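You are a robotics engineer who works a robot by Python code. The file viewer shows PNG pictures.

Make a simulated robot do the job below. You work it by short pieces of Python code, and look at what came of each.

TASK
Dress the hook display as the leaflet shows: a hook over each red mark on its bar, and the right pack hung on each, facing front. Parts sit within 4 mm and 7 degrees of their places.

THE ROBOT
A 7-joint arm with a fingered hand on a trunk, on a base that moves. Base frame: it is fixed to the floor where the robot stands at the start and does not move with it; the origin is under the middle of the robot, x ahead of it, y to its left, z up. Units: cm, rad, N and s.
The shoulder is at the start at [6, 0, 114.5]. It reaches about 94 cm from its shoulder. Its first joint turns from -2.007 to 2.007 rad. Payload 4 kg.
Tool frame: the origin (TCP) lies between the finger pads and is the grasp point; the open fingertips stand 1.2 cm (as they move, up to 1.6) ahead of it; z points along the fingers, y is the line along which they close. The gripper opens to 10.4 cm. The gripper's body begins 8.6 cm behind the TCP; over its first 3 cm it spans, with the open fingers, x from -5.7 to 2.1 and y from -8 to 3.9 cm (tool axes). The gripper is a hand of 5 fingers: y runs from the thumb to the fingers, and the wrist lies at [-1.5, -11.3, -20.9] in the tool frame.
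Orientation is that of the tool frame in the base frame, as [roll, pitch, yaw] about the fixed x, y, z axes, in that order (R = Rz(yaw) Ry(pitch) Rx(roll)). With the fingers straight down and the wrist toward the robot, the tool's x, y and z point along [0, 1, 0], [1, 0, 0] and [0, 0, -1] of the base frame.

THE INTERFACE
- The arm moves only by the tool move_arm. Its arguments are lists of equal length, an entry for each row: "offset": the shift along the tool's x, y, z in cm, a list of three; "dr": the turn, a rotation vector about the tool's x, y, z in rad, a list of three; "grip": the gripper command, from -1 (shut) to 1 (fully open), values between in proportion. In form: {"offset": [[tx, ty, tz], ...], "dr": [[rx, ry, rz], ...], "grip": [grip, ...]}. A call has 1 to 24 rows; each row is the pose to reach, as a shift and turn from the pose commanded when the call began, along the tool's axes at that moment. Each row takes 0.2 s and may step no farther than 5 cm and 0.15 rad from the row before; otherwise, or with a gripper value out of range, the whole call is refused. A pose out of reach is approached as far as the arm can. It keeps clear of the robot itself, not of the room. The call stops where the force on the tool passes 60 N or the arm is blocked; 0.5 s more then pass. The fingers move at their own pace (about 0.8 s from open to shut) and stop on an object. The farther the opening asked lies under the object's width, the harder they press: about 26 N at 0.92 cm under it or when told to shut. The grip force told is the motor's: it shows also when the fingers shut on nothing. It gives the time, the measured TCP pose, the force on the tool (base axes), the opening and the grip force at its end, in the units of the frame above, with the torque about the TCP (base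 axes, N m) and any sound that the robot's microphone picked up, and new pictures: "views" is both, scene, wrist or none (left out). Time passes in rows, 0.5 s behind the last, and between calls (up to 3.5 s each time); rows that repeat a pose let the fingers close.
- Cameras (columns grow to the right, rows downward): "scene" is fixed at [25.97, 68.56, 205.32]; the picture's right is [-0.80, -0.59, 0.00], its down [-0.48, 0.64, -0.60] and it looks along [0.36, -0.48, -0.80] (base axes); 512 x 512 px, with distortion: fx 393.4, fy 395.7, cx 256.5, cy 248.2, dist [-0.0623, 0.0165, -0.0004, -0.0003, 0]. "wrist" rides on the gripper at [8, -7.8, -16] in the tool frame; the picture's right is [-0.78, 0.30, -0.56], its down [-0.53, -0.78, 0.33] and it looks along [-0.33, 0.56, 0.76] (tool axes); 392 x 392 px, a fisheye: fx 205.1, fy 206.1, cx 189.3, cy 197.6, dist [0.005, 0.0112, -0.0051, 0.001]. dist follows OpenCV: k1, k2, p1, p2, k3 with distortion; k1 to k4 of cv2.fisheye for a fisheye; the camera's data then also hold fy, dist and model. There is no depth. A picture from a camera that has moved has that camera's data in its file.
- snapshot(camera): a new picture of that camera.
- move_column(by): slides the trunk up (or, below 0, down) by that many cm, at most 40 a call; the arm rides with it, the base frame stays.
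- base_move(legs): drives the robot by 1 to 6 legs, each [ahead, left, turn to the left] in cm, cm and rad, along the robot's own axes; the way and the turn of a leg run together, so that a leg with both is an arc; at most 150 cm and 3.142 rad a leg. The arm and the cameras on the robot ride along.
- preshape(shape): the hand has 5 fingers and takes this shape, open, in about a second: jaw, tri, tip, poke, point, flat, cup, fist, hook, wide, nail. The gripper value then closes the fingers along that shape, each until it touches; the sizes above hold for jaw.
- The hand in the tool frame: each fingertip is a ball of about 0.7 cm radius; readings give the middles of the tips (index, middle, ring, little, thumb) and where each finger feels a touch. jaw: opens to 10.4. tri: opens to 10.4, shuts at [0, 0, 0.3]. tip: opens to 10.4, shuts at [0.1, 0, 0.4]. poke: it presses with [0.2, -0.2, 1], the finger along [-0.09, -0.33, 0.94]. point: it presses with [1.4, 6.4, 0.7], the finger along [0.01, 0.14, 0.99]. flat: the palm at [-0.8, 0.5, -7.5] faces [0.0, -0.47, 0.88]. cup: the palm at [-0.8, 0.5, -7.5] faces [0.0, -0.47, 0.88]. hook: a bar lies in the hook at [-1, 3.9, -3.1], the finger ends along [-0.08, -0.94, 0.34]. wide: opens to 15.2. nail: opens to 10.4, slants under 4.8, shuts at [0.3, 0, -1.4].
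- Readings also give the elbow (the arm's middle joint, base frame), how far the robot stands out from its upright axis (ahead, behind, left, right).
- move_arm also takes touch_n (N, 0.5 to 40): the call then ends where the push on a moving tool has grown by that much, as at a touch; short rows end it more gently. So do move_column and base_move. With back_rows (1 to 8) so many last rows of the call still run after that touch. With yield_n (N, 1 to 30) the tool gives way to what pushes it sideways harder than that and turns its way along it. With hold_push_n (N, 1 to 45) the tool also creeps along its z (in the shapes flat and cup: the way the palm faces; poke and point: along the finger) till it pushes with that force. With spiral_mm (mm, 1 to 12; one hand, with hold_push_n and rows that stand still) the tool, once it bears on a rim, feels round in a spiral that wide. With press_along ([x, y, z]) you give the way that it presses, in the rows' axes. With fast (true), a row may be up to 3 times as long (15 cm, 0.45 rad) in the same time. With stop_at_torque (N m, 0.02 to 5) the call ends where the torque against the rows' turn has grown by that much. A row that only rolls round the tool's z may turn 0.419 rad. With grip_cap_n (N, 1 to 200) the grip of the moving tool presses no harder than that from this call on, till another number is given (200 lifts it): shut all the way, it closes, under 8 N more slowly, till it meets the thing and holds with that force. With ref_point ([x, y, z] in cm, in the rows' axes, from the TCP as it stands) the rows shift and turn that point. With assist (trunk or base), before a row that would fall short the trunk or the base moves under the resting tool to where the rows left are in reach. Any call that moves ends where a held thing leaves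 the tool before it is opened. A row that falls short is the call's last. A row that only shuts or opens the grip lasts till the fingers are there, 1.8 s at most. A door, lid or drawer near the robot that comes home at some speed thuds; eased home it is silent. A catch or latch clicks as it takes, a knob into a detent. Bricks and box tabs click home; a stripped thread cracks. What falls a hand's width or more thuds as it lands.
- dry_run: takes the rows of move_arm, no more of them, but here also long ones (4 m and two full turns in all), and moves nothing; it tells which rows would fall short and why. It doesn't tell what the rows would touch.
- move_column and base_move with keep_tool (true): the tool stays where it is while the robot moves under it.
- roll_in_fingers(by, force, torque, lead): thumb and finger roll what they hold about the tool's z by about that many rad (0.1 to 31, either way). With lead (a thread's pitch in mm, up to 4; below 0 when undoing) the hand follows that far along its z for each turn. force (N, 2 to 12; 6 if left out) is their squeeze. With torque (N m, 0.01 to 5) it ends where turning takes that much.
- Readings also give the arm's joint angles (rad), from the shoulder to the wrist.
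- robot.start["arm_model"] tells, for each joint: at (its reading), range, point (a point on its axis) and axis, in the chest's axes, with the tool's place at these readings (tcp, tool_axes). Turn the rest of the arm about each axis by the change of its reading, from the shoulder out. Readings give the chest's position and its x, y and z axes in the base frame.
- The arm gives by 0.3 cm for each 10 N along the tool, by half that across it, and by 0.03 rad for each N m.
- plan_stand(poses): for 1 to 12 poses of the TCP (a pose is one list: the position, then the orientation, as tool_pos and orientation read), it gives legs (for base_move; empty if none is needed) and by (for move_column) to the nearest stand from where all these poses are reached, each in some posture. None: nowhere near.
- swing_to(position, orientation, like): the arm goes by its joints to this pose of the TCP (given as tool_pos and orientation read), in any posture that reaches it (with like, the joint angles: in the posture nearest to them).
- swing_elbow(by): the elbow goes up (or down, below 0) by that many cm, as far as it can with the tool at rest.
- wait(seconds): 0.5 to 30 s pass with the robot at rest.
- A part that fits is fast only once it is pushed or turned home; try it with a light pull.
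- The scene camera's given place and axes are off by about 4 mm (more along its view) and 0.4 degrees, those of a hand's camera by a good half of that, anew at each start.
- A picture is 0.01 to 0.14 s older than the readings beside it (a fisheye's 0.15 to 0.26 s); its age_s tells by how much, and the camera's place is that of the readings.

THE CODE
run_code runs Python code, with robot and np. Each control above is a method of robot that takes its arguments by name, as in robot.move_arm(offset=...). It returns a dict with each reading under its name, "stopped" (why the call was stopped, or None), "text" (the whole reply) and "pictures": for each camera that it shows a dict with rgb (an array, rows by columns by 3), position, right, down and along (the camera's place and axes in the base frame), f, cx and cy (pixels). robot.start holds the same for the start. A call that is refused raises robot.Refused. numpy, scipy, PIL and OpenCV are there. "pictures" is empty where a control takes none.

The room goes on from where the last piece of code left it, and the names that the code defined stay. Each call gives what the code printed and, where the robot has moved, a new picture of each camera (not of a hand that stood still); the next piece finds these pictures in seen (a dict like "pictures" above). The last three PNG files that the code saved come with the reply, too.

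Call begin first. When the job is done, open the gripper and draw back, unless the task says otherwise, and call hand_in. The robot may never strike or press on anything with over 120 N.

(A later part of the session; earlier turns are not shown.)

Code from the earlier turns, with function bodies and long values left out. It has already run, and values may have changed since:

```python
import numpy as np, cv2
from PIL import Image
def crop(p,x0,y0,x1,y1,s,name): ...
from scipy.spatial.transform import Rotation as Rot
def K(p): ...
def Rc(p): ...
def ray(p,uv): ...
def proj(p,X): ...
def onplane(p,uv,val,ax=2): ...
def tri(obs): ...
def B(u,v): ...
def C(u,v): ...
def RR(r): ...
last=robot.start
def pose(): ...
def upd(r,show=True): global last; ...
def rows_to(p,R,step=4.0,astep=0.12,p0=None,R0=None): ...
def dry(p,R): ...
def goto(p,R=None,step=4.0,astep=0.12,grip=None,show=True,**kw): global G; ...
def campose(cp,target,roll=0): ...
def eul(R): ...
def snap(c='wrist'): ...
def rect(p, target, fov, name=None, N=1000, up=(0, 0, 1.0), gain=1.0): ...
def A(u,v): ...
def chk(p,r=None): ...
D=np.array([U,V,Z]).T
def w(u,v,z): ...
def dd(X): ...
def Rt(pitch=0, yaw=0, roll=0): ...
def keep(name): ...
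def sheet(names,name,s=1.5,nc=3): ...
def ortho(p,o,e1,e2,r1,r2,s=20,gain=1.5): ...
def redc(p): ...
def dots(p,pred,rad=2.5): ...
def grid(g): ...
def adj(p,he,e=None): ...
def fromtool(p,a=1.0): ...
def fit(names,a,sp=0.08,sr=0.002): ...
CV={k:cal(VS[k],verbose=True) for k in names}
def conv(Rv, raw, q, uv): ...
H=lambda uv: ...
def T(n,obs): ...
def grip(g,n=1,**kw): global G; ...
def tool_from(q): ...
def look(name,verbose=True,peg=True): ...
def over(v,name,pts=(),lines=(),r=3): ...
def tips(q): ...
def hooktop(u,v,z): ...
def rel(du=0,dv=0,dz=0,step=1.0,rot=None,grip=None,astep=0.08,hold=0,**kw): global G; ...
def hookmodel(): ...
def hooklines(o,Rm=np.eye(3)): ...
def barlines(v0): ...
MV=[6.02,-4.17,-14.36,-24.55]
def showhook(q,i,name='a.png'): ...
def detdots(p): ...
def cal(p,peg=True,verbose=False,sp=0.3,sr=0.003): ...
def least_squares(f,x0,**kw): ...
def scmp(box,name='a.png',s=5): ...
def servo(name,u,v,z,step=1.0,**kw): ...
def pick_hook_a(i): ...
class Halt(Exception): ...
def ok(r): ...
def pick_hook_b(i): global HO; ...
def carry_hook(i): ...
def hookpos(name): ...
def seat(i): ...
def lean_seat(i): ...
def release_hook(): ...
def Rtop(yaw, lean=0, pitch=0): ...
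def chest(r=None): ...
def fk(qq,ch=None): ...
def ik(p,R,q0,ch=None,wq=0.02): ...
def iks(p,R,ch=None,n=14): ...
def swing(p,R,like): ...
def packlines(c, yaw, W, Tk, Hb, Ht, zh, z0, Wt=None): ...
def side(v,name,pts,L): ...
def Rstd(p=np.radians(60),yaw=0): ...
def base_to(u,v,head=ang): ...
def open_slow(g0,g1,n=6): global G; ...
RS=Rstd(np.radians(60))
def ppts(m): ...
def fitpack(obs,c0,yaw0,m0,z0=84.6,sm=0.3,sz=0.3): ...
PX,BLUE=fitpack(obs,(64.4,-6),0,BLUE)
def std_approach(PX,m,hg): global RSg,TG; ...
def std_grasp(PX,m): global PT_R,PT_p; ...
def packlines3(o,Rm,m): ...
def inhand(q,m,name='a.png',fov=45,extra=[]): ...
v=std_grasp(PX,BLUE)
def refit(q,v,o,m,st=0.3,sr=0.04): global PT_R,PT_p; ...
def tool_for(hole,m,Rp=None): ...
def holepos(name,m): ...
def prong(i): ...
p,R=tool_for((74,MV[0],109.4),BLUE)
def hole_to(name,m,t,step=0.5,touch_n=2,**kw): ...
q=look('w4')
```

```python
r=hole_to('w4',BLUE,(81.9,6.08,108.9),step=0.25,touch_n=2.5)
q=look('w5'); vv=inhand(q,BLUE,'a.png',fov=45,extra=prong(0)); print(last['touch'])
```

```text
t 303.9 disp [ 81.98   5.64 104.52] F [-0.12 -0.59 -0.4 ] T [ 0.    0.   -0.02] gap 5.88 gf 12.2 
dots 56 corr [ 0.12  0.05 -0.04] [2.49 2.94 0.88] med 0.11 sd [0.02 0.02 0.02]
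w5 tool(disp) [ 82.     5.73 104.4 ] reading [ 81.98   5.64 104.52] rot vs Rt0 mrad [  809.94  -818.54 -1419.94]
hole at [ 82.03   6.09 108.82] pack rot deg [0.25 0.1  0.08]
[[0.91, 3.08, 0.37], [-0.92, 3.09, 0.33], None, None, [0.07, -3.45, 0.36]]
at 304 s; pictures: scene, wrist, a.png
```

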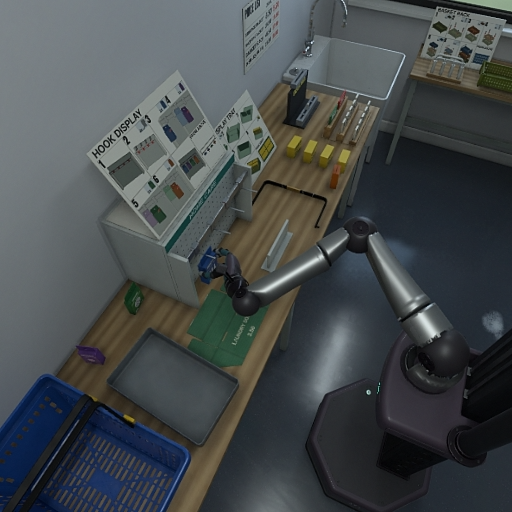

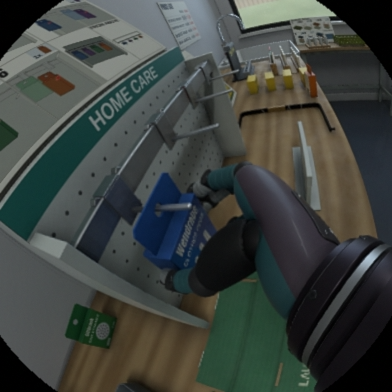

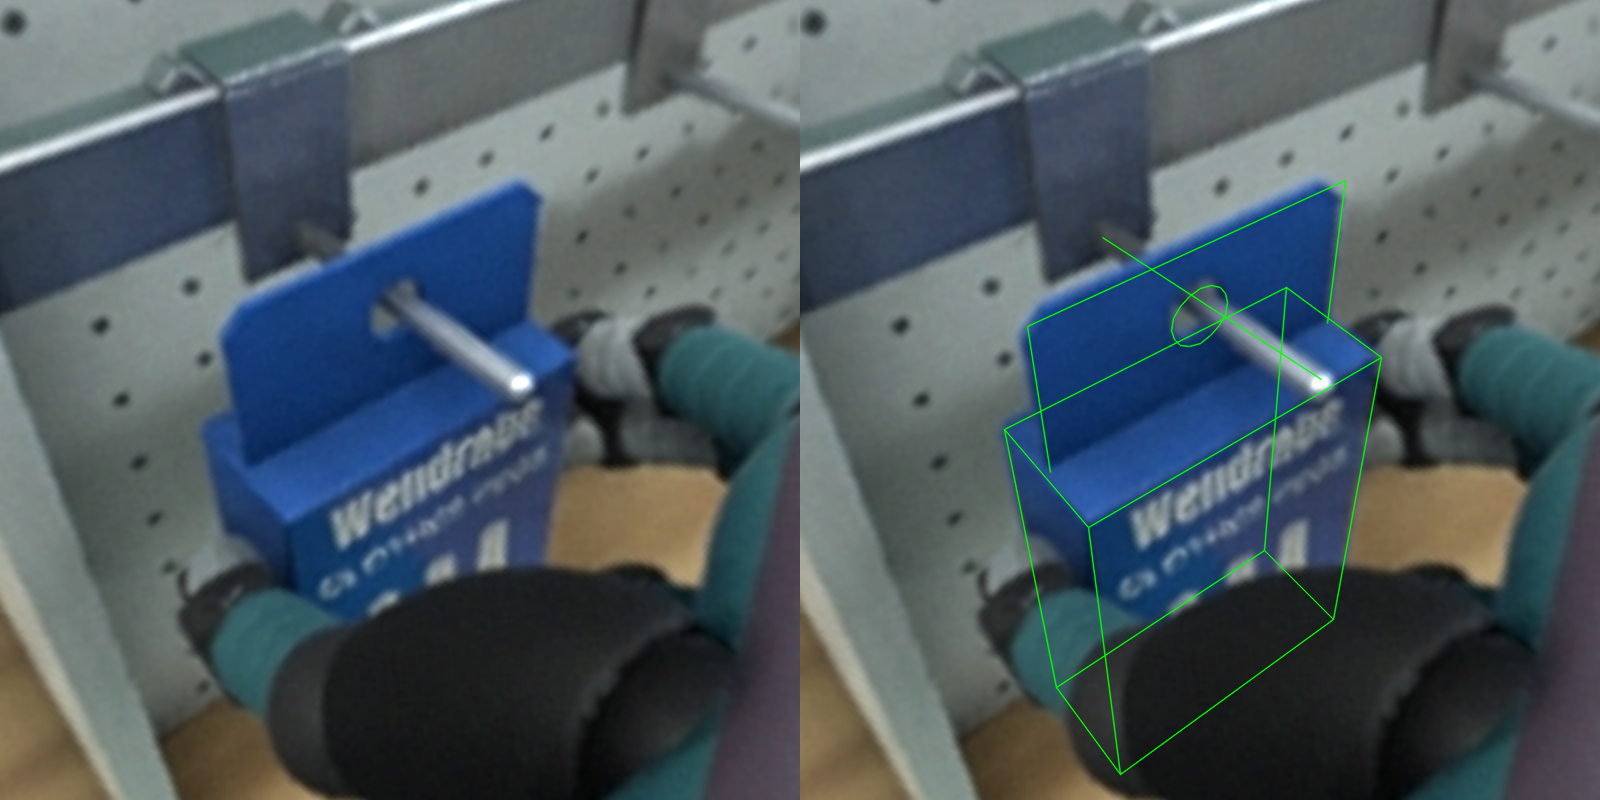

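```python
def hang_release(m,dz=-0.2,du=0,dv=0):
    rel(du,dv,dz,step=0.1,hold=2,grip_cap_n=5)
    g0=(m['W']-0.3)/5.2-1; g1=(m['W']+1.5)/5.2-1
    r=open_slow(g0,g1,4); print(r.get('touch'))
    upd(robot.wait(seconds=1.5)); look('x0')
    ok(rel(-7,0,0.0,step=1,touch_n=2.5)); look('x1')
hang_release(BLUE,du=-0.05)
def hung(i,m,u=82.1): return packlines((u,MV[i]),0,z0=108.68-m['zh'],**m)
side(rect(CV['x1'],w(82,MV[0],105),45,gain=1.8,N=800),'a.png',(),hung(0,BLUE)+prong(0))
side(rect(CV['x0'],w(82,MV[0],106),45,gain=1.8,N=800),'b.png',(),hung(0,BLUE)+prong(0))
```

```text
t 305.5 disp [ 81.85   5.68 104.22] F [ 0.08 -0.12  0.3 ] T [0.03 0.   0.  ] gap 6.03 gf 5.2 
t 307.5 pos [78.88, 22.59, 104.22] ori [3.132, -1.048, 0.208] F [0.5, 0.4, 0.1] gap 8.17 gf 0.0  
None
t 309.0 pos [78.88, 22.59, 104.22] ori [3.132, -1.048, 0.208] F [-0.3, -0.1, -0.3] gap 8.17 gf 0.0  
dots 54 corr [0.21 0.07 0.05] [2.45 3.81 1.58] med 0.09 sd [0.02 0.02 0.02]
x0 tool(disp) [ 82.01   5.79 104.2 ] reading [ 81.85   5.7  104.22] rot vs Rt0 mrad [  809.77  -819.37 -1420.32]
t 312.3 disp [ 74.79   5.7  104.48] F [ 0.1   0.49 -0.1 ] T [ 0.02  0.03 -0.02] gap 8.17 gf 0.0 
dots 82 corr [ 0.19 -0.02 -0.05] [2.23 3.43 1.91] med 0.09 sd [0.03 0.02 0.02]
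x1 tool(disp) [ 74.91   5.64 104.34] reading [ 74.79   5.7  104.48] rot vs Rt0 mrad [  809.5   -819.23 -1419.46]
at 312 s; pictures: scene, wrist, a.png, b.png
```

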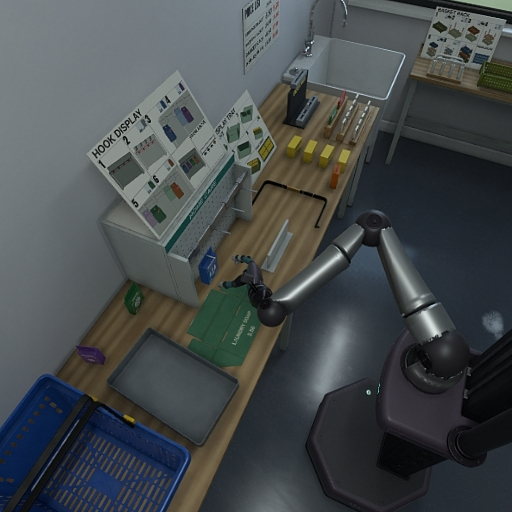

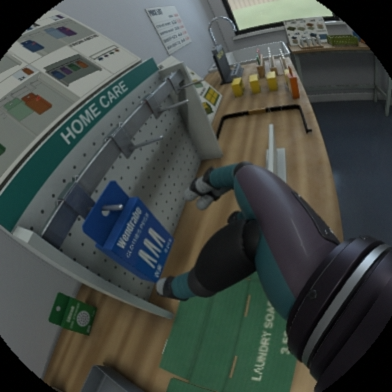

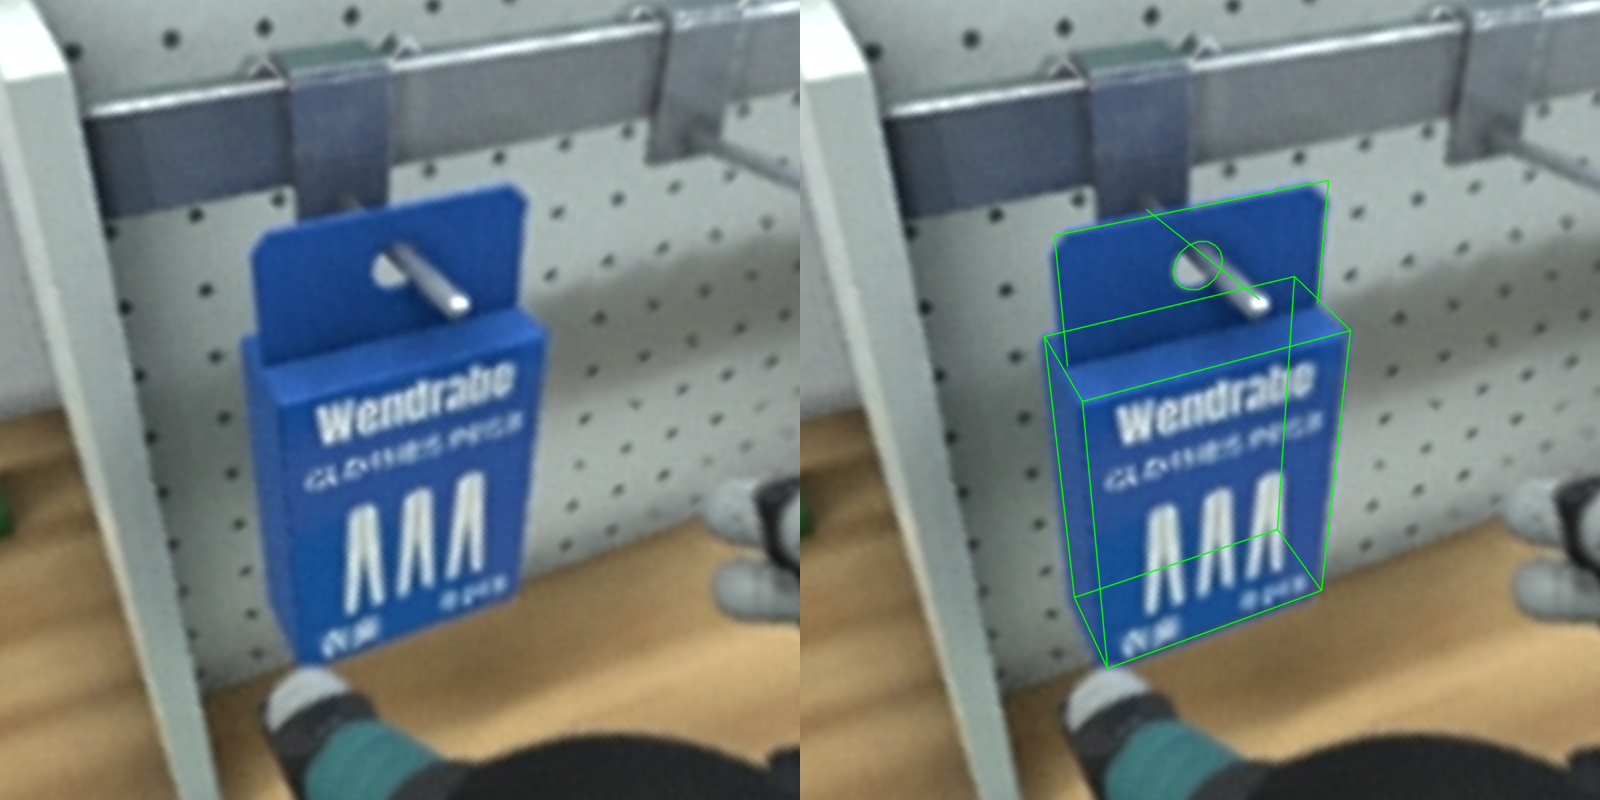

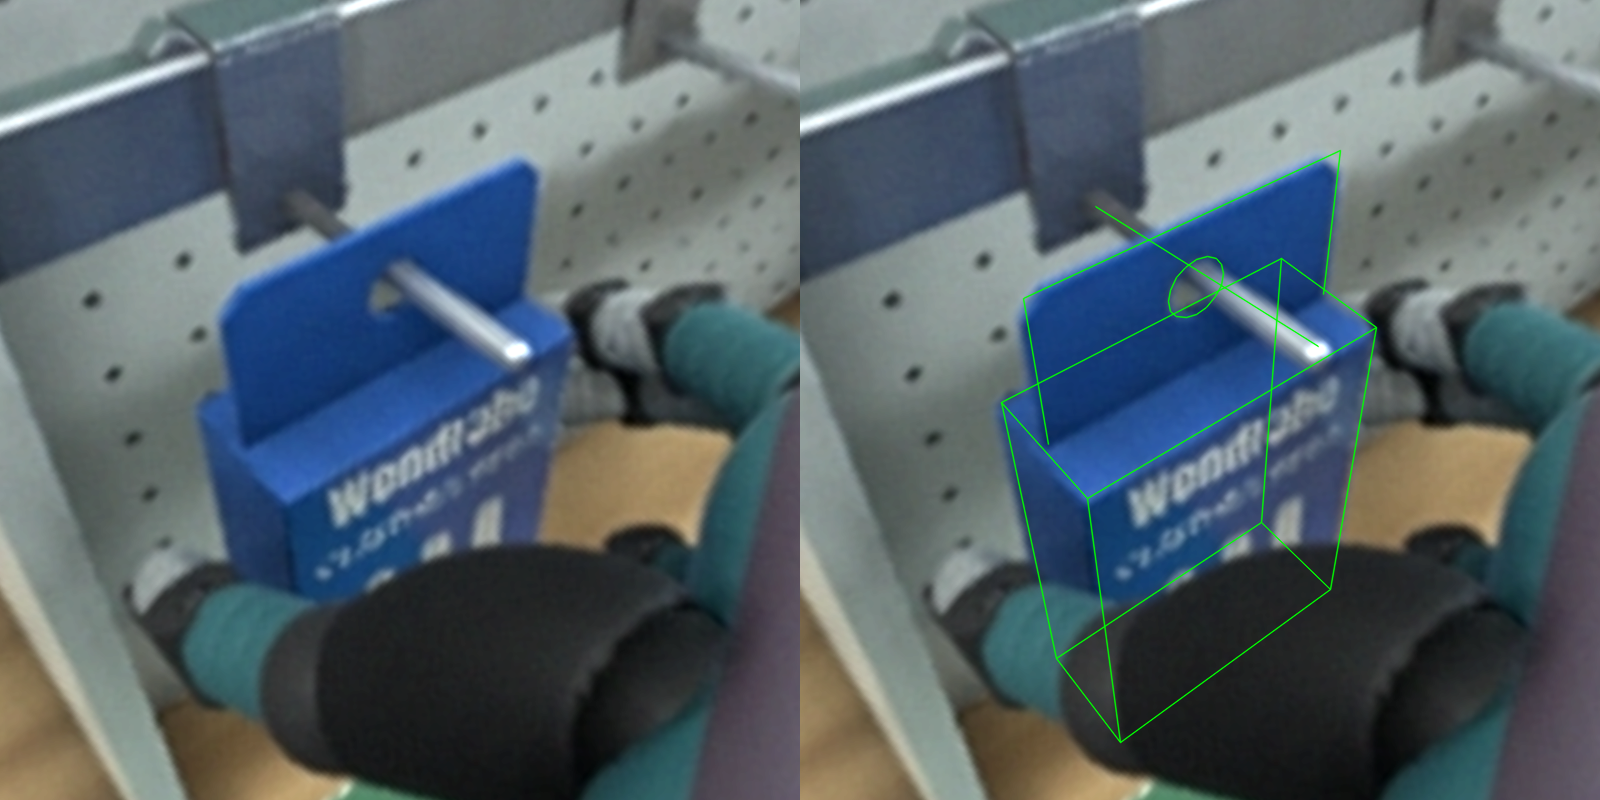

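```python
ok(goto(w(64,6,110),RS)); ok(goto(w(62,8,118),Rt(0.1,0.1))); print(last['joint angles'])
x=np.array(last['joint angles'])
ch=(w(26,35,116.5),D)
x1,e=ik(w(104.6,42.3,91.8),Rt(0,np.radians(20)),[0.1,1,0.3,1,0.3,0.8,-0.8],ch); print(x1,e)
for bv in (12,0,-8):
    ch=(w(8,bv,116.5),D)
    x2=x
    for yaw in (20,45,70,90):
        x2,e=ik(w(64.5,-6,91.8),Rt(0,np.radians(yaw)),x2,ch)
    print(bv,x2,e,dd(fk(x2,ch)[2][3]))
```

```text
t 313.8 pos [61.57, 19.2, 109.96] ori [3.131, -1.049, 0.218] F [0.2, -0.5, 0.6] gap 8.17 gf 0.1  
t 317.5 pos [58.68, 20.76, 117.7] ori [3.048, -0.006, 1.885] F [0.4, 0.6, 0.3] gap 8.17 gf 0.1  
[1.346, 0.922, 1.806, 1.899, 1.824, -0.923, -2.466]
[ 0.01  1.17  0.08  0.93  0.3   0.45 -0.57] 1.1628818873827678e-05
12 [ 0.67  1.11  0.31  1.09  0.3   1.3  -2.19] 1.1606590404152414e-05 [ 38.5   -7.55 132.02]
0 [ 0.5   0.99  0.29  1.33  0.42  1.09 -2.13] 9.920472819540942e-06 [ 39.72 -14.05 135.59]
-8 [ 0.39  0.96  0.33  1.42  0.45  0.96 -2.05] 9.886491960076854e-06 [ 40.46 -18.92 136.6 ]
at 318 s; pictures: scene, wrist
```

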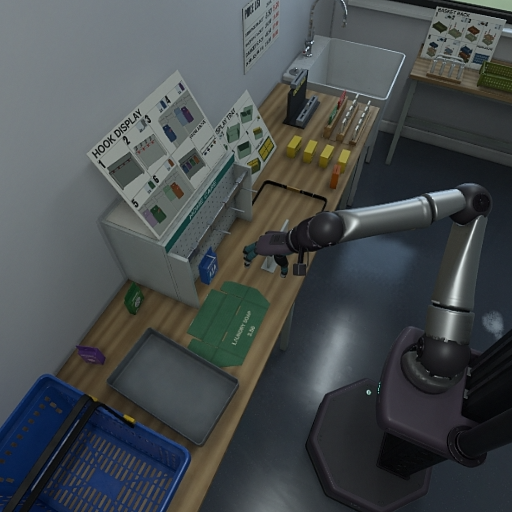

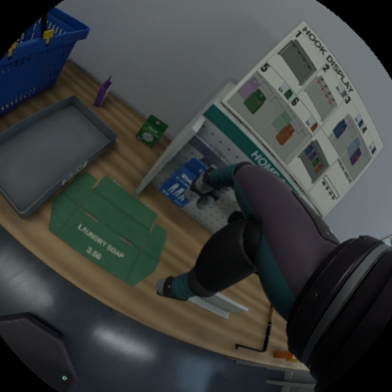

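```python
ok(goto(w(56,8,125),Rt(0.1,0.1)))
ok(base_to(26,35))
x,e=ik(w(76,32,124),Rt(0,0.2),[0.2,0.5,0.3,1.5,0.3,0.5,-0.6]); print(x,e)
r=swing(w(76,32,124),Rt(0,0.2),x); print(r['joint angles'])
PURP=dict(W=5.65,Tk=2.33,Hb=7.9,Ht=11.05,zh=9.65,Wt=5.2)
RPu=Rt(0,np.radians(20))
grip((5.65+2.4)/5.2-1,grip_cap_n=6)
ok(goto(w(96,38,114),RPu)); look('v0',peg=False)
ok(goto(w(104.6,42.3,101),RPu,step=2,touch_n=4)); q=look('v1',peg=False); print(last['joint angles'])
RV={k:rect(CV[k],w(104.6,42.3,91.5),f,gain=1.8) for k,f in (('v0',35),('v1',45))}
Image.fromarray(RV['v0']['rgb']).save('a.png'); Image.fromarray(RV['v1']['rgb']).save('b.png')
over(RV['v1'],'c.png',tips(q),packlines((104.6,42.3),np.radians(-70),z0=85.2,**PURP));
```

```text
t 318.7 pos [53.31, 19.54, 125.01] ori [3.037, 0.008, 1.875] F [0.1, -0.6, 0.2] gap 8.17 gf 0.0  
t 321.1 pos [66.89, 46.11, 125.06] ori [3.038, 0.004, 1.872] F [0.7, 0.4, -1.2] gap 8.17 gf 0.1  
base [26.7  35.09] 0.203 tool [ 75.02  31.2  125.06]
[ 0.34 -0.03  0.14  1.81  0.35  0.79 -0.58] 1.1528634494194419e-05
t 328.6 pos [67.57, 47.2, 124.13] ori [-3.14, -0.005, 1.981] F [0.2, -0.4, 0.2] gap 8.17 gf 0.2  
[0.49, -0.033, 0.278, 1.808, 0.363, 0.796, -0.593]
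t 328.9 pos [67.57, 47.17, 124.15] ori [-3.14, -0.005, 1.981] F [-0.3, -0.3, -0.2] gap 8.07 gf 0.0  
t 330.7 pos [86.25, 56.9, 113.84] ori [3.139, 0.009, 2.128] F [-0.9, 0.0, 0.7] gap 8.07 gf 0.1  
v0 tool(disp) [ 96.1   37.71 113.85] reading [ 96.2   37.72 113.84] rot vs Rt0 mrad [ -8.33  -4.09 347.15]
t 337.7 pos [93.45, 63.19, 101.0] ori [-3.141, -0.002, 2.125] F [0.8, -0.5, 0.1] gap 8.07 gf 0.2  
v1 tool(disp) [104.46  42.38 100.98] reading [104.55  42.38 101.  ] rot vs Rt0 mrad [  1.22   0.07 345.29]
[0.072, 1.007, 0.229, 0.993, 0.042, 0.539, -0.387]
at 338 s; pictures: scene, wrist, a.png, b.png, c.png
```

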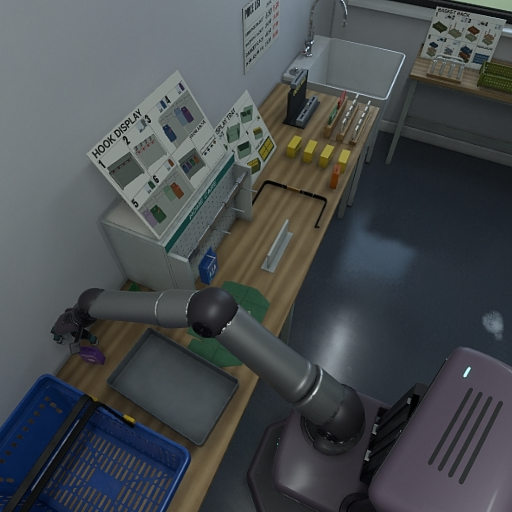

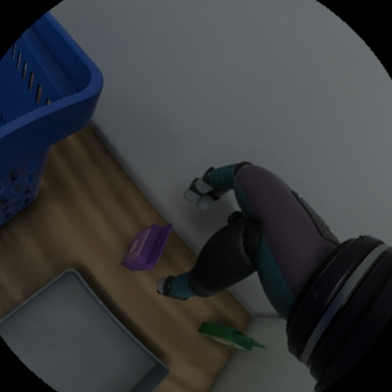

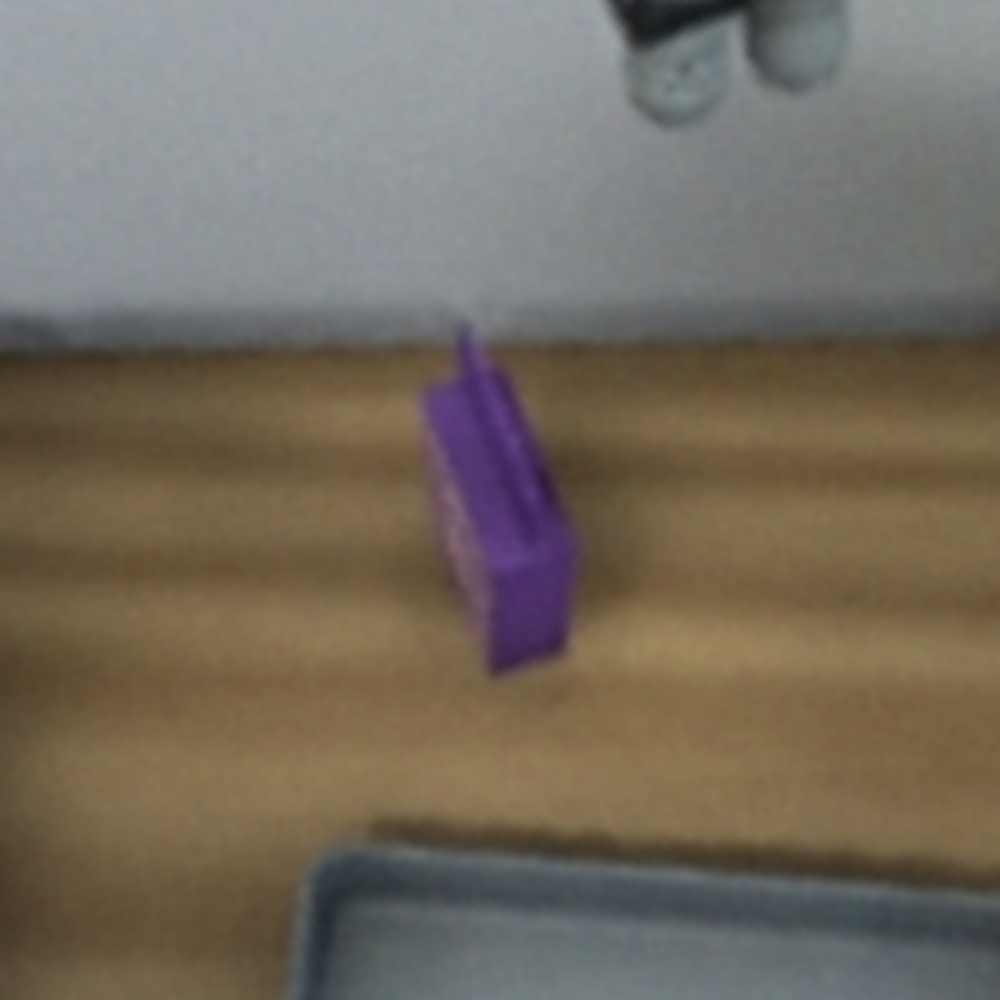

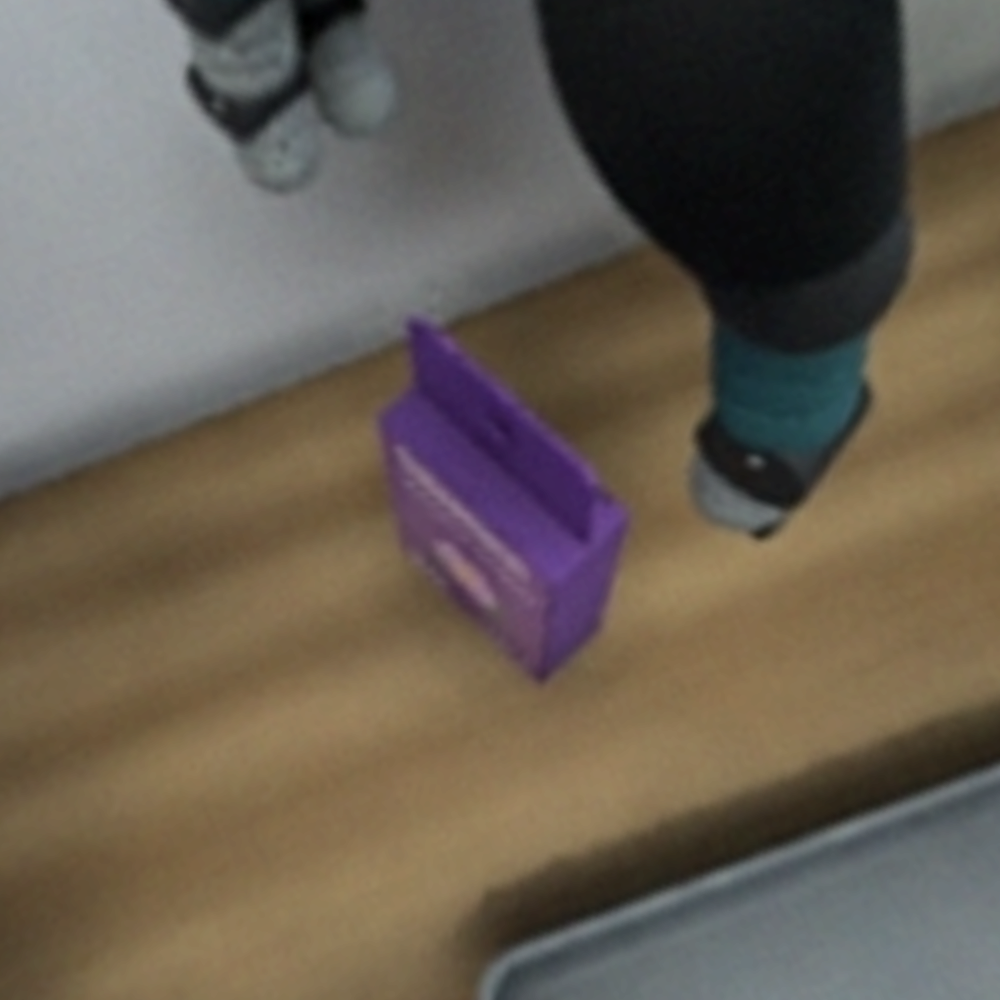

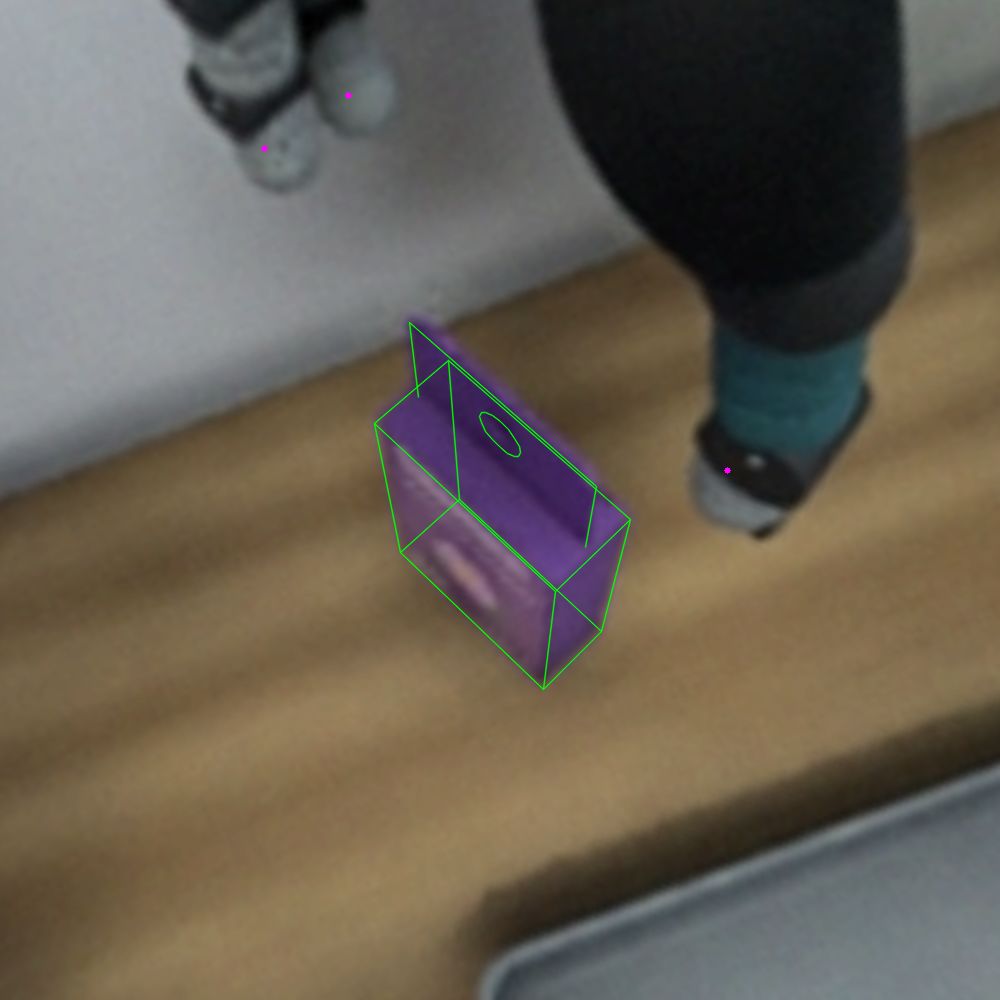

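```python
obs=[(RV['v0'],dict(tabL=(463,318),topFL=(421,393),topFR=(494,569),topBR=(580,541),botFR=(491,677),botBR=(566,655))),
     (RV['v1'],dict(tabL=(411,312),tabR=(598,476),topFL=(378,417),topFR=(551,583),topBR=(630,515),botFR=(541,685),botBR=(597,629),rootR=(585,543),rootL=(417,390),hole=(500,427)))]
PX,m=fitpack(obs,(104.6,42.3),np.radians(-70),PURP,z0=85.2,sm=0.2,sz=0.2)
RPu=Rt(0,PX[3]+np.pi/2); tg=np.array([PX[0],PX[1],PX[2]+m['Hb']-1.1])+dd(RPu@[0.12,0.15,0]); print(tg)
ok(servo('v1',tg[0],tg[1],96.5,R=RPu,touch_n=2.5)); look('v2',peg=False)
ok(servo('v2',*tg,R=RPu,touch_n=2.5)); q=look('v3',peg=False)
vv=rect(q,w(PX[0],PX[1],92.5),50,gain=2.0,N=800); side(vv,'a.png',tips(q),packlines(PX[:2],PX[3],z0=PX[2],**m))
```

```text
centre [104.54  42.31  85.58] yaw deg -70.8 {'W': 5.45, 'Tk': 2.3, 'Hb': 8.01, 'Ht': 11.19, 'zh': 9.68, 'Wt': 5.16} res px 3.6
[104.64  42.47  92.49]
t 340.0 disp [104.7   42.52  96.56] F [ 0.7  -0.56  0.4 ] T [0.01 0.02 0.  ] gap 8.07 gf 0.0 
v2 tool(disp) [104.65  42.48  96.48] reading [104.7   42.52  96.56] rot vs Rt0 mrad [  0.64   0.23 336.41]
t 342.2 disp [104.6   42.49  92.58] F [ 0.01 -0.41 -0.5 ] T [ 0.01 -0.01 -0.02] gap 8.07 gf 0.1 
v3 tool(disp) [104.51  42.5   92.58] reading [104.6   42.49  92.58] rot vs Rt0 mrad [  1.13  -0.61 336.46]
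at 342 s; pictures: scene, wrist, a.png
```

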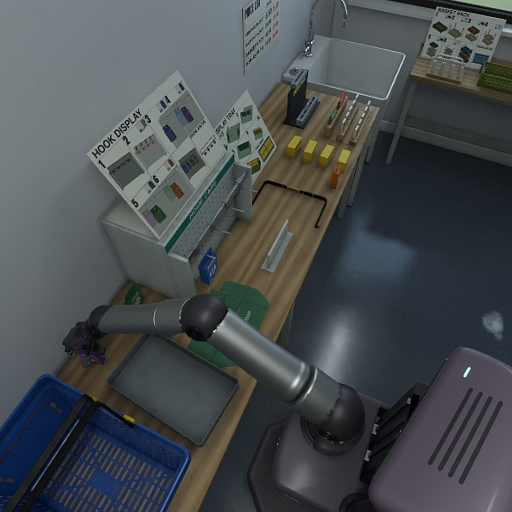

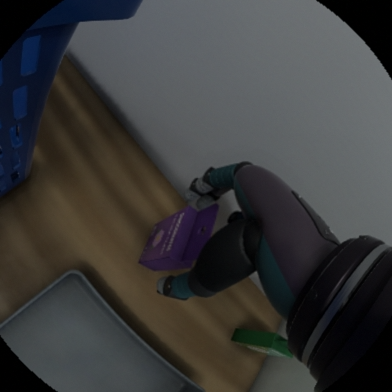

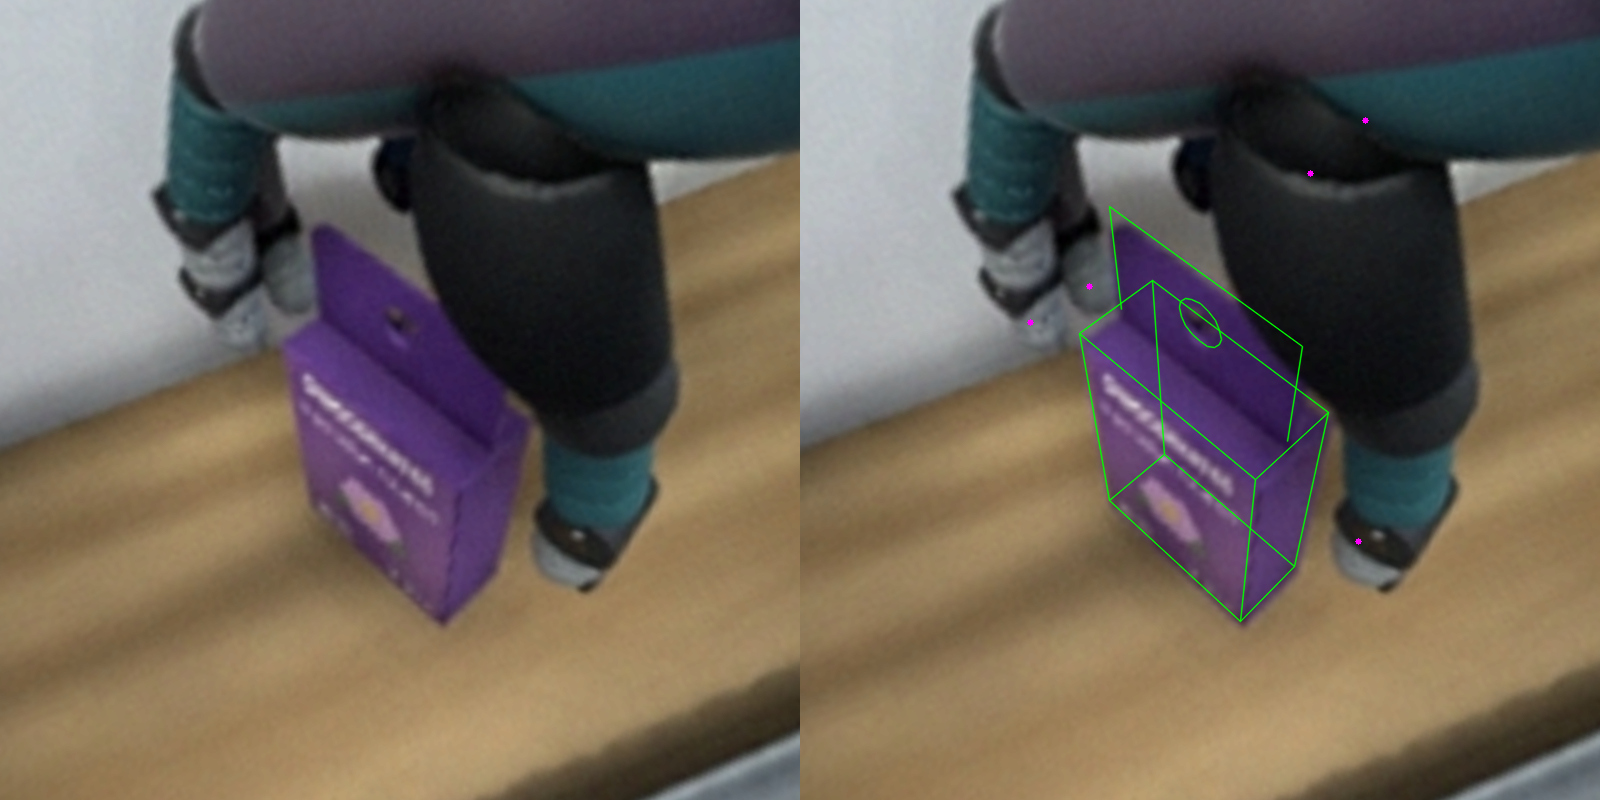

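```python
o3=dict(tabL=(311,217),topFL=(283,345),topFR=(459,487),topBR=(531,421),botFR=(444,630),botBR=(497,572),botFL=(309,503),rootR=(490,449),rootL=(323,320),hole=(400,326))
PX2,m2=fitpack([(vv,o3)],PX[:2],PX[3],dict(PURP,Hb=8.0,W=5.55,Tk=2.3,Ht=11.15),z0=85.3,sm=0.08,sz=0.2)
RPu=Rt(0,PX2[3]+np.pi/2); tg=np.array([PX2[0],PX2[1],PX2[2]+m2['Hb']-1.15])+dd(RPu@[0.1,0.15,0]); print(tg)
ok(servo('v3',*tg,R=RPu,touch_n=2.5))
r=grip(-1,grip_cap_n=5); print(r.get('touch'),r['fingertips'])
q=look('v4',peg=False)
vv=rect(q,w(PX[0],PX[1],92.5),50,gain=2.0,N=800); side(vv,'a.png',tips(q),packlines(PX2[:2],PX2[3],z0=PX2[2],**m2))
```

```text
centre [104.48  42.27  85.36] yaw deg -70.5 {'W': 5.54, 'Tk': 2.31, 'Hb': 7.97, 'Ht': 11.15, 'zh': 9.72, 'Wt': 5.19} res px 3.9
[104.59  42.41  92.18]
t 343.1 disp [104.61  42.33  92.15] F [ 0.32  0.55 -0.4 ] T [ 0.02 -0.    0.  ] gap 8.07 gf 0.0 
t 344.9 pos [93.51, 63.13, 92.15] ori [3.141, -0.001, 2.117] F [0.8, 0.7, 1.0] gap 5.23 gf 5.0  
[[0.95, 2.76, 0.51], [-0.89, 2.72, 0.4], None, None, [0.05, -2.89, 0.32]] [[0.86, 3.3, 0.43], [-0.92, 3.2, 0.37], [-2.48, -0.72, -5.83], [-3.68, -0.75, -6.24], [0.02, -3.33, 0.3]]
v4 tool(disp) [104.58  42.32  92.1 ] reading [104.59  42.31  92.15] rot vs Rt0 mrad [  1.23  -0.58 337.08]
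at 345 s; pictures: scene, wrist, a.png
```

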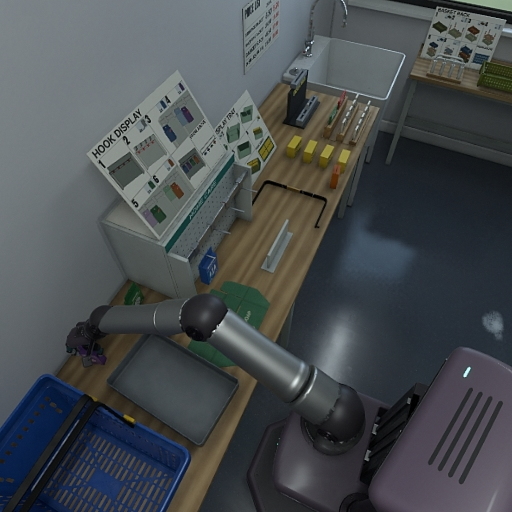

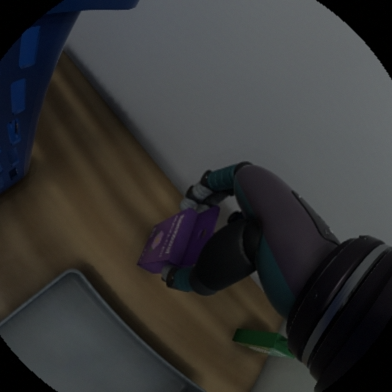

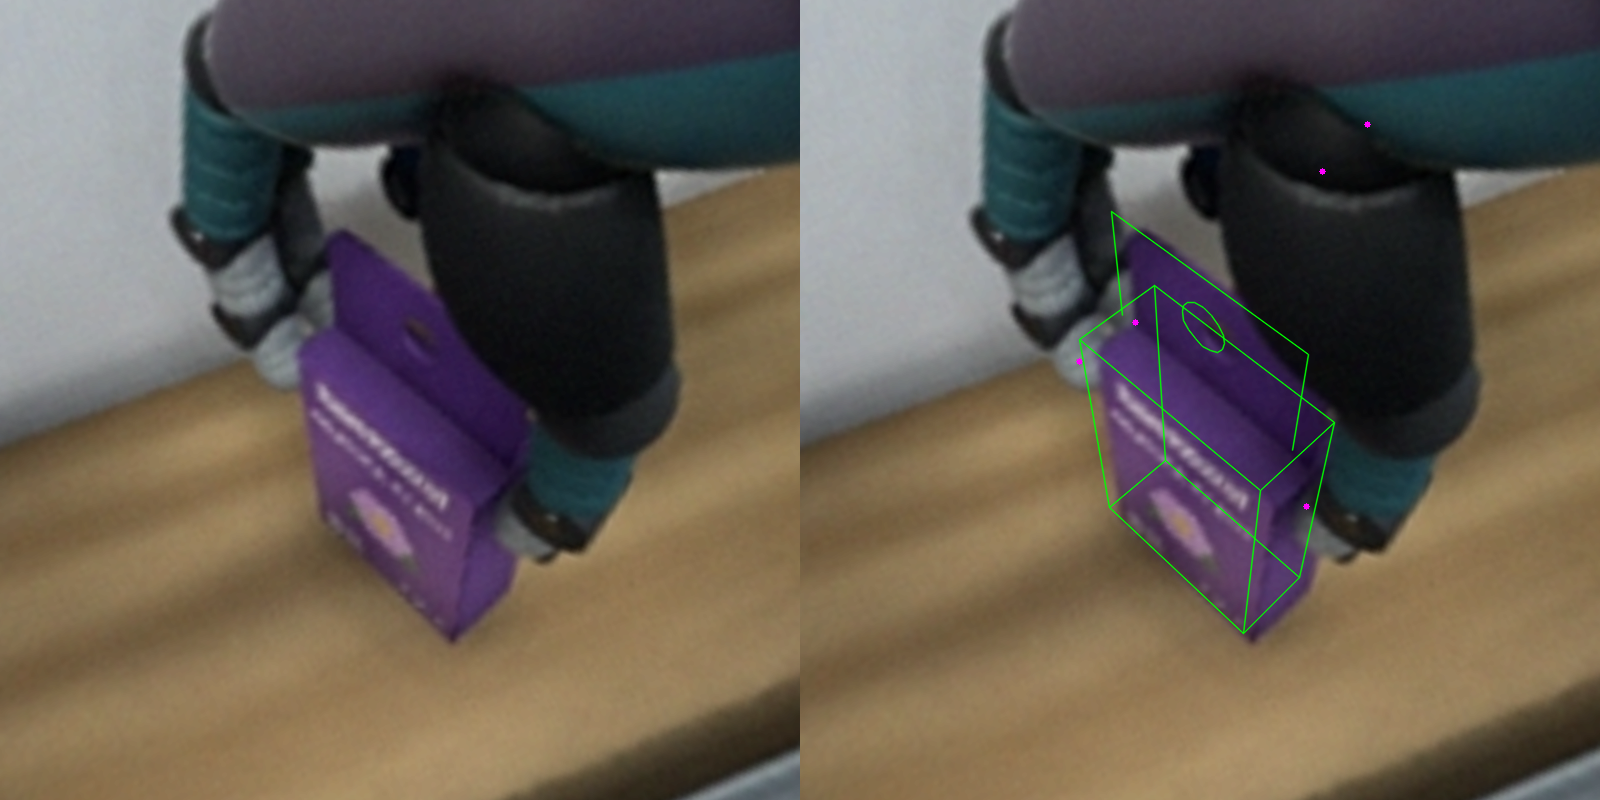

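```python
PURP=m2
r=rel(0,0,0,grip_cap_n=9,hold=2); print(r['touch'])
ok(rel(0,0,2,step=0.5,touch_n=5)); ok(rel(0,-1,9,step=1.5,touch_n=5)); print(last['touch'])
ok(goto(w(96,30,111),Rt(0,0.1),step=3,astep=0.08)); look('gr0',peg=False)
ok(goto(w(82,32,113),Rt(0,0.3),step=3,astep=0.08)); look('gr1',peg=False); print(last['touch'])
ok(base_to(8,8))
RP=Rt(0,np.pi/2)
t=dry(w(64.5,-6,104),RP)
ok(goto(w(64.5,-6,106),RP,step=3,astep=0.1)); print(last['joint angles'],last['touch'])
ok(goto(w(64.5,-6,95),RP,step=2,touch_n=3)); print(last['joint angles'])
q=look('t0'); p=dd(tool_from(q)[0]); v=rect(q,tool_from(q)[0],55,gain=1.7,N=800)
side(v,'a.png',tips(q),packlines((p[0]+0.1,p[1]-0.3),0,z0=p[2]-6.8,**PURP))
```

```text
t 345.9 disp [104.6   42.31  92.15] F [ 0.15 -0.24 -0.6 ] T [-0.02  0.01 -0.01] gap 4.98 gf 9.4 
[[0.95, 2.74, 0.36], [-0.89, 2.71, 0.4], None, None, [-0.05, -2.89, 0.25]]
t 347.3 disp [104.74  42.54  94.12] F [ 0.41 -0.5  -0.1 ] T [-0.03 -0.   -0.01] gap 4.98 gf 9.1 
t 351.4 disp [104.83  41.36 103.  ] F [-0.41  0.5   0.  ] T [-0.02 -0.03 -0.01] gap 4.98 gf 8.8 
[[0.93, 2.65, 0.33], [-0.79, 2.7, 0.41], None, None, [-0.03, -2.81, 0.41]]
t 353.4 pos [87.58, 49.32, 111.12] ori [-3.138, 0.004, 1.886] F [-0.8, -0.5, -0.2] gap 4.98 gf 9.1  
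gr0 tool(disp) [ 95.91  30.02 111.08] reading [ 95.92  30.03 111.12] rot vs Rt0 mrad [ -3.61   4.82 106.02]
t 355.1 pos [73.46, 48.5, 113.11] ori [-3.141, -0.004, 2.076] F [0.0, 1.1, -0.5] gap 4.93 gf 9.2  
gr1 tool(disp) [ 81.89  32.18 113.09] reading [ 81.94  32.17 113.11] rot vs Rt0 mrad [  5.26   1.26 295.5 ]
[[0.88, 2.64, 0.35], [-0.8, 2.63, 0.35], None, None, [0.06, -2.92, 0.29]]
t 357.4 pos [60.8, 18.71, 113.15] ori [-3.141, -0.002, 2.087] F [-0.2, 0.3, -0.3] gap 4.93 gf 9.6  
base [7.89 7.73] 0.217 tool [ 63.36   5.66 113.15]
every row is in reach
fingertips at the last pose, as now bent (base frame): [[63.0, 10.5, 103.6], [64.6, 10.7, 103.6], [67.0, 7.6, 110.5], [68.2, 7.7, 111.0], [65.1, 4.2, 103.7]]
t 361.0 pos [64.34, 7.51, 105.98] ori [3.137, -0.003, -2.932] F [-1.0, 0.1, 0.2] gap 4.93 gf 9.0  
[0.812, 0.911, 0.658, 1.168, 0.113, 1.398, -1.908] [[0.87, 2.67, 0.39], [-0.81, 2.68, 0.35], None, None, [0.0, -2.92, 0.29]]
t 365.9 pos [64.46, 7.53, 95.24] ori [-3.138, 0.003, -2.932] F [0.2, 0.1, -0.9] gap 4.98 gf 8.9  
[0.792, 1.073, 0.613, 1.208, 0.063, 1.218, -1.99]
dots 20 corr [-0.15  0.39 -0.27] [ 0.24  0.22 -0.81] med 0.04 sd [0.06 0.09 0.07]
t0 tool(disp) [64.43 -5.65 94.85] reading [64.62 -6.04 95.24] rot vs Rt0 mrad [  -3.9     0.18 1568.99]
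at 366 s; pictures: scene, wrist, a.png
```

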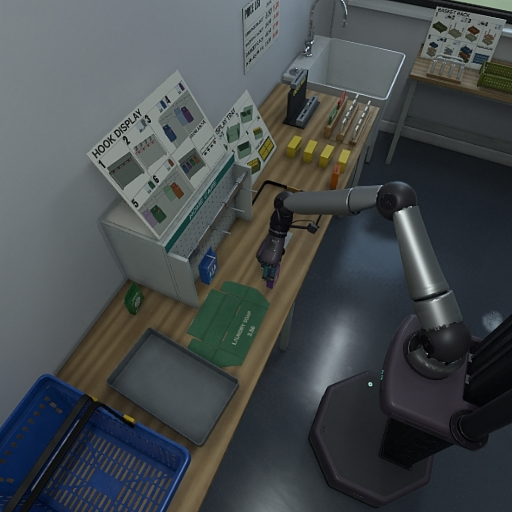

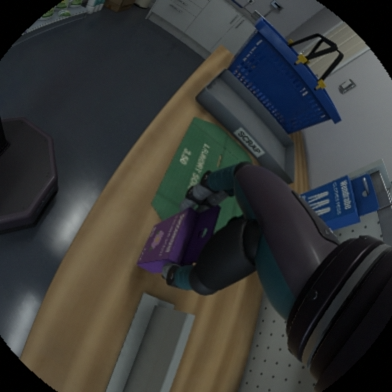

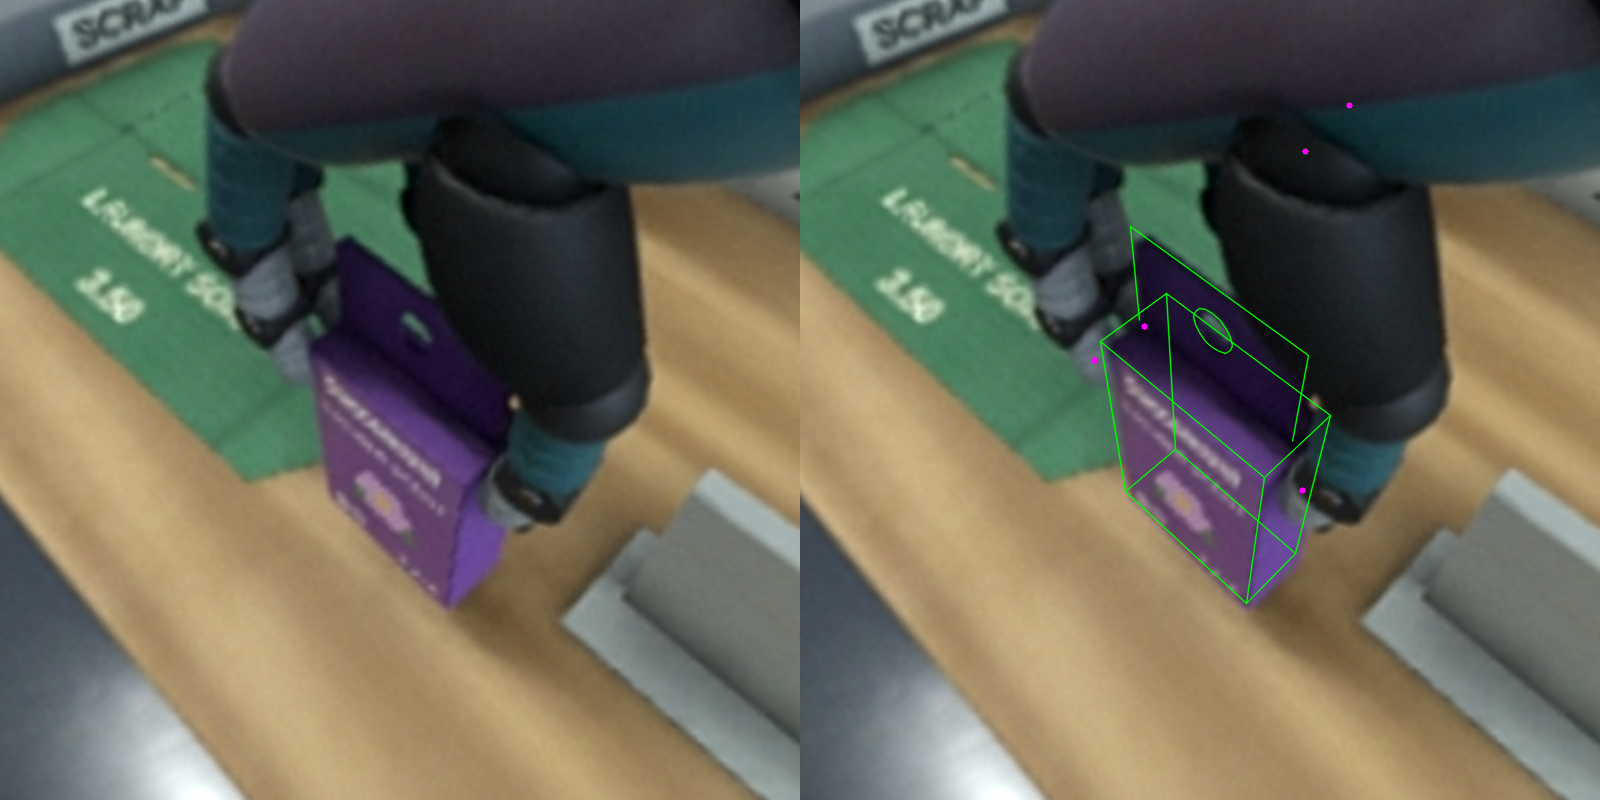

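```python
ok(rel(0,0,-2.3,step=0.5,touch_n=2.5))
r=rel(0,0,-1.8,step=0.12,touch_n=2.5)
r=upd(robot.wait(seconds=0.6)); print(dd(r['ft_force']))
q=look('t1'); p=dd(tool_from(q)[0]); v=rect(q,tool_from(q)[0],55,gain=1.7,N=800)
side(v,'a.png',tips(q),packlines((p[0]+0.1,p[1]-0.4),0,z0=84.77,**PURP))
```

```text
t 367.5 disp [64.57 -6.01 92.59] F [-0.9   0.09  0.1 ] T [-0.01 -0.03 -0.01] gap 4.95 gf 8.9 
t 369.7 disp [64.68 -6.05 92.18] F [0.57 0.29 0.8 ] T [-0.01  0.01  0.02] gap 4.94 gf 8.1 stopped in row 8: the force on the tool changed by as much as was asked; the commanded pose now lies on the row's line, as far along as the tool got
t 370.3 pos [64.52, 7.52, 92.19] ori [-3.139, 0.003, -2.932] F [-0.8, -0.1, 1.5] gap 4.94 gf 9.4  
[-0.8   0.07  1.5 ]
dots 15 corr [-0.2   0.39 -0.46] [0.42 0.73 0.12] med 0.03 sd [0.05 0.1  0.09]
t1 tool(disp) [64.43 -5.68 91.7 ] reading [64.67 -6.06 92.19] rot vs Rt0 mrad [  -2.6     0.22 1570.7 ]
at 370 s; pictures: scene, wrist, a.png
```

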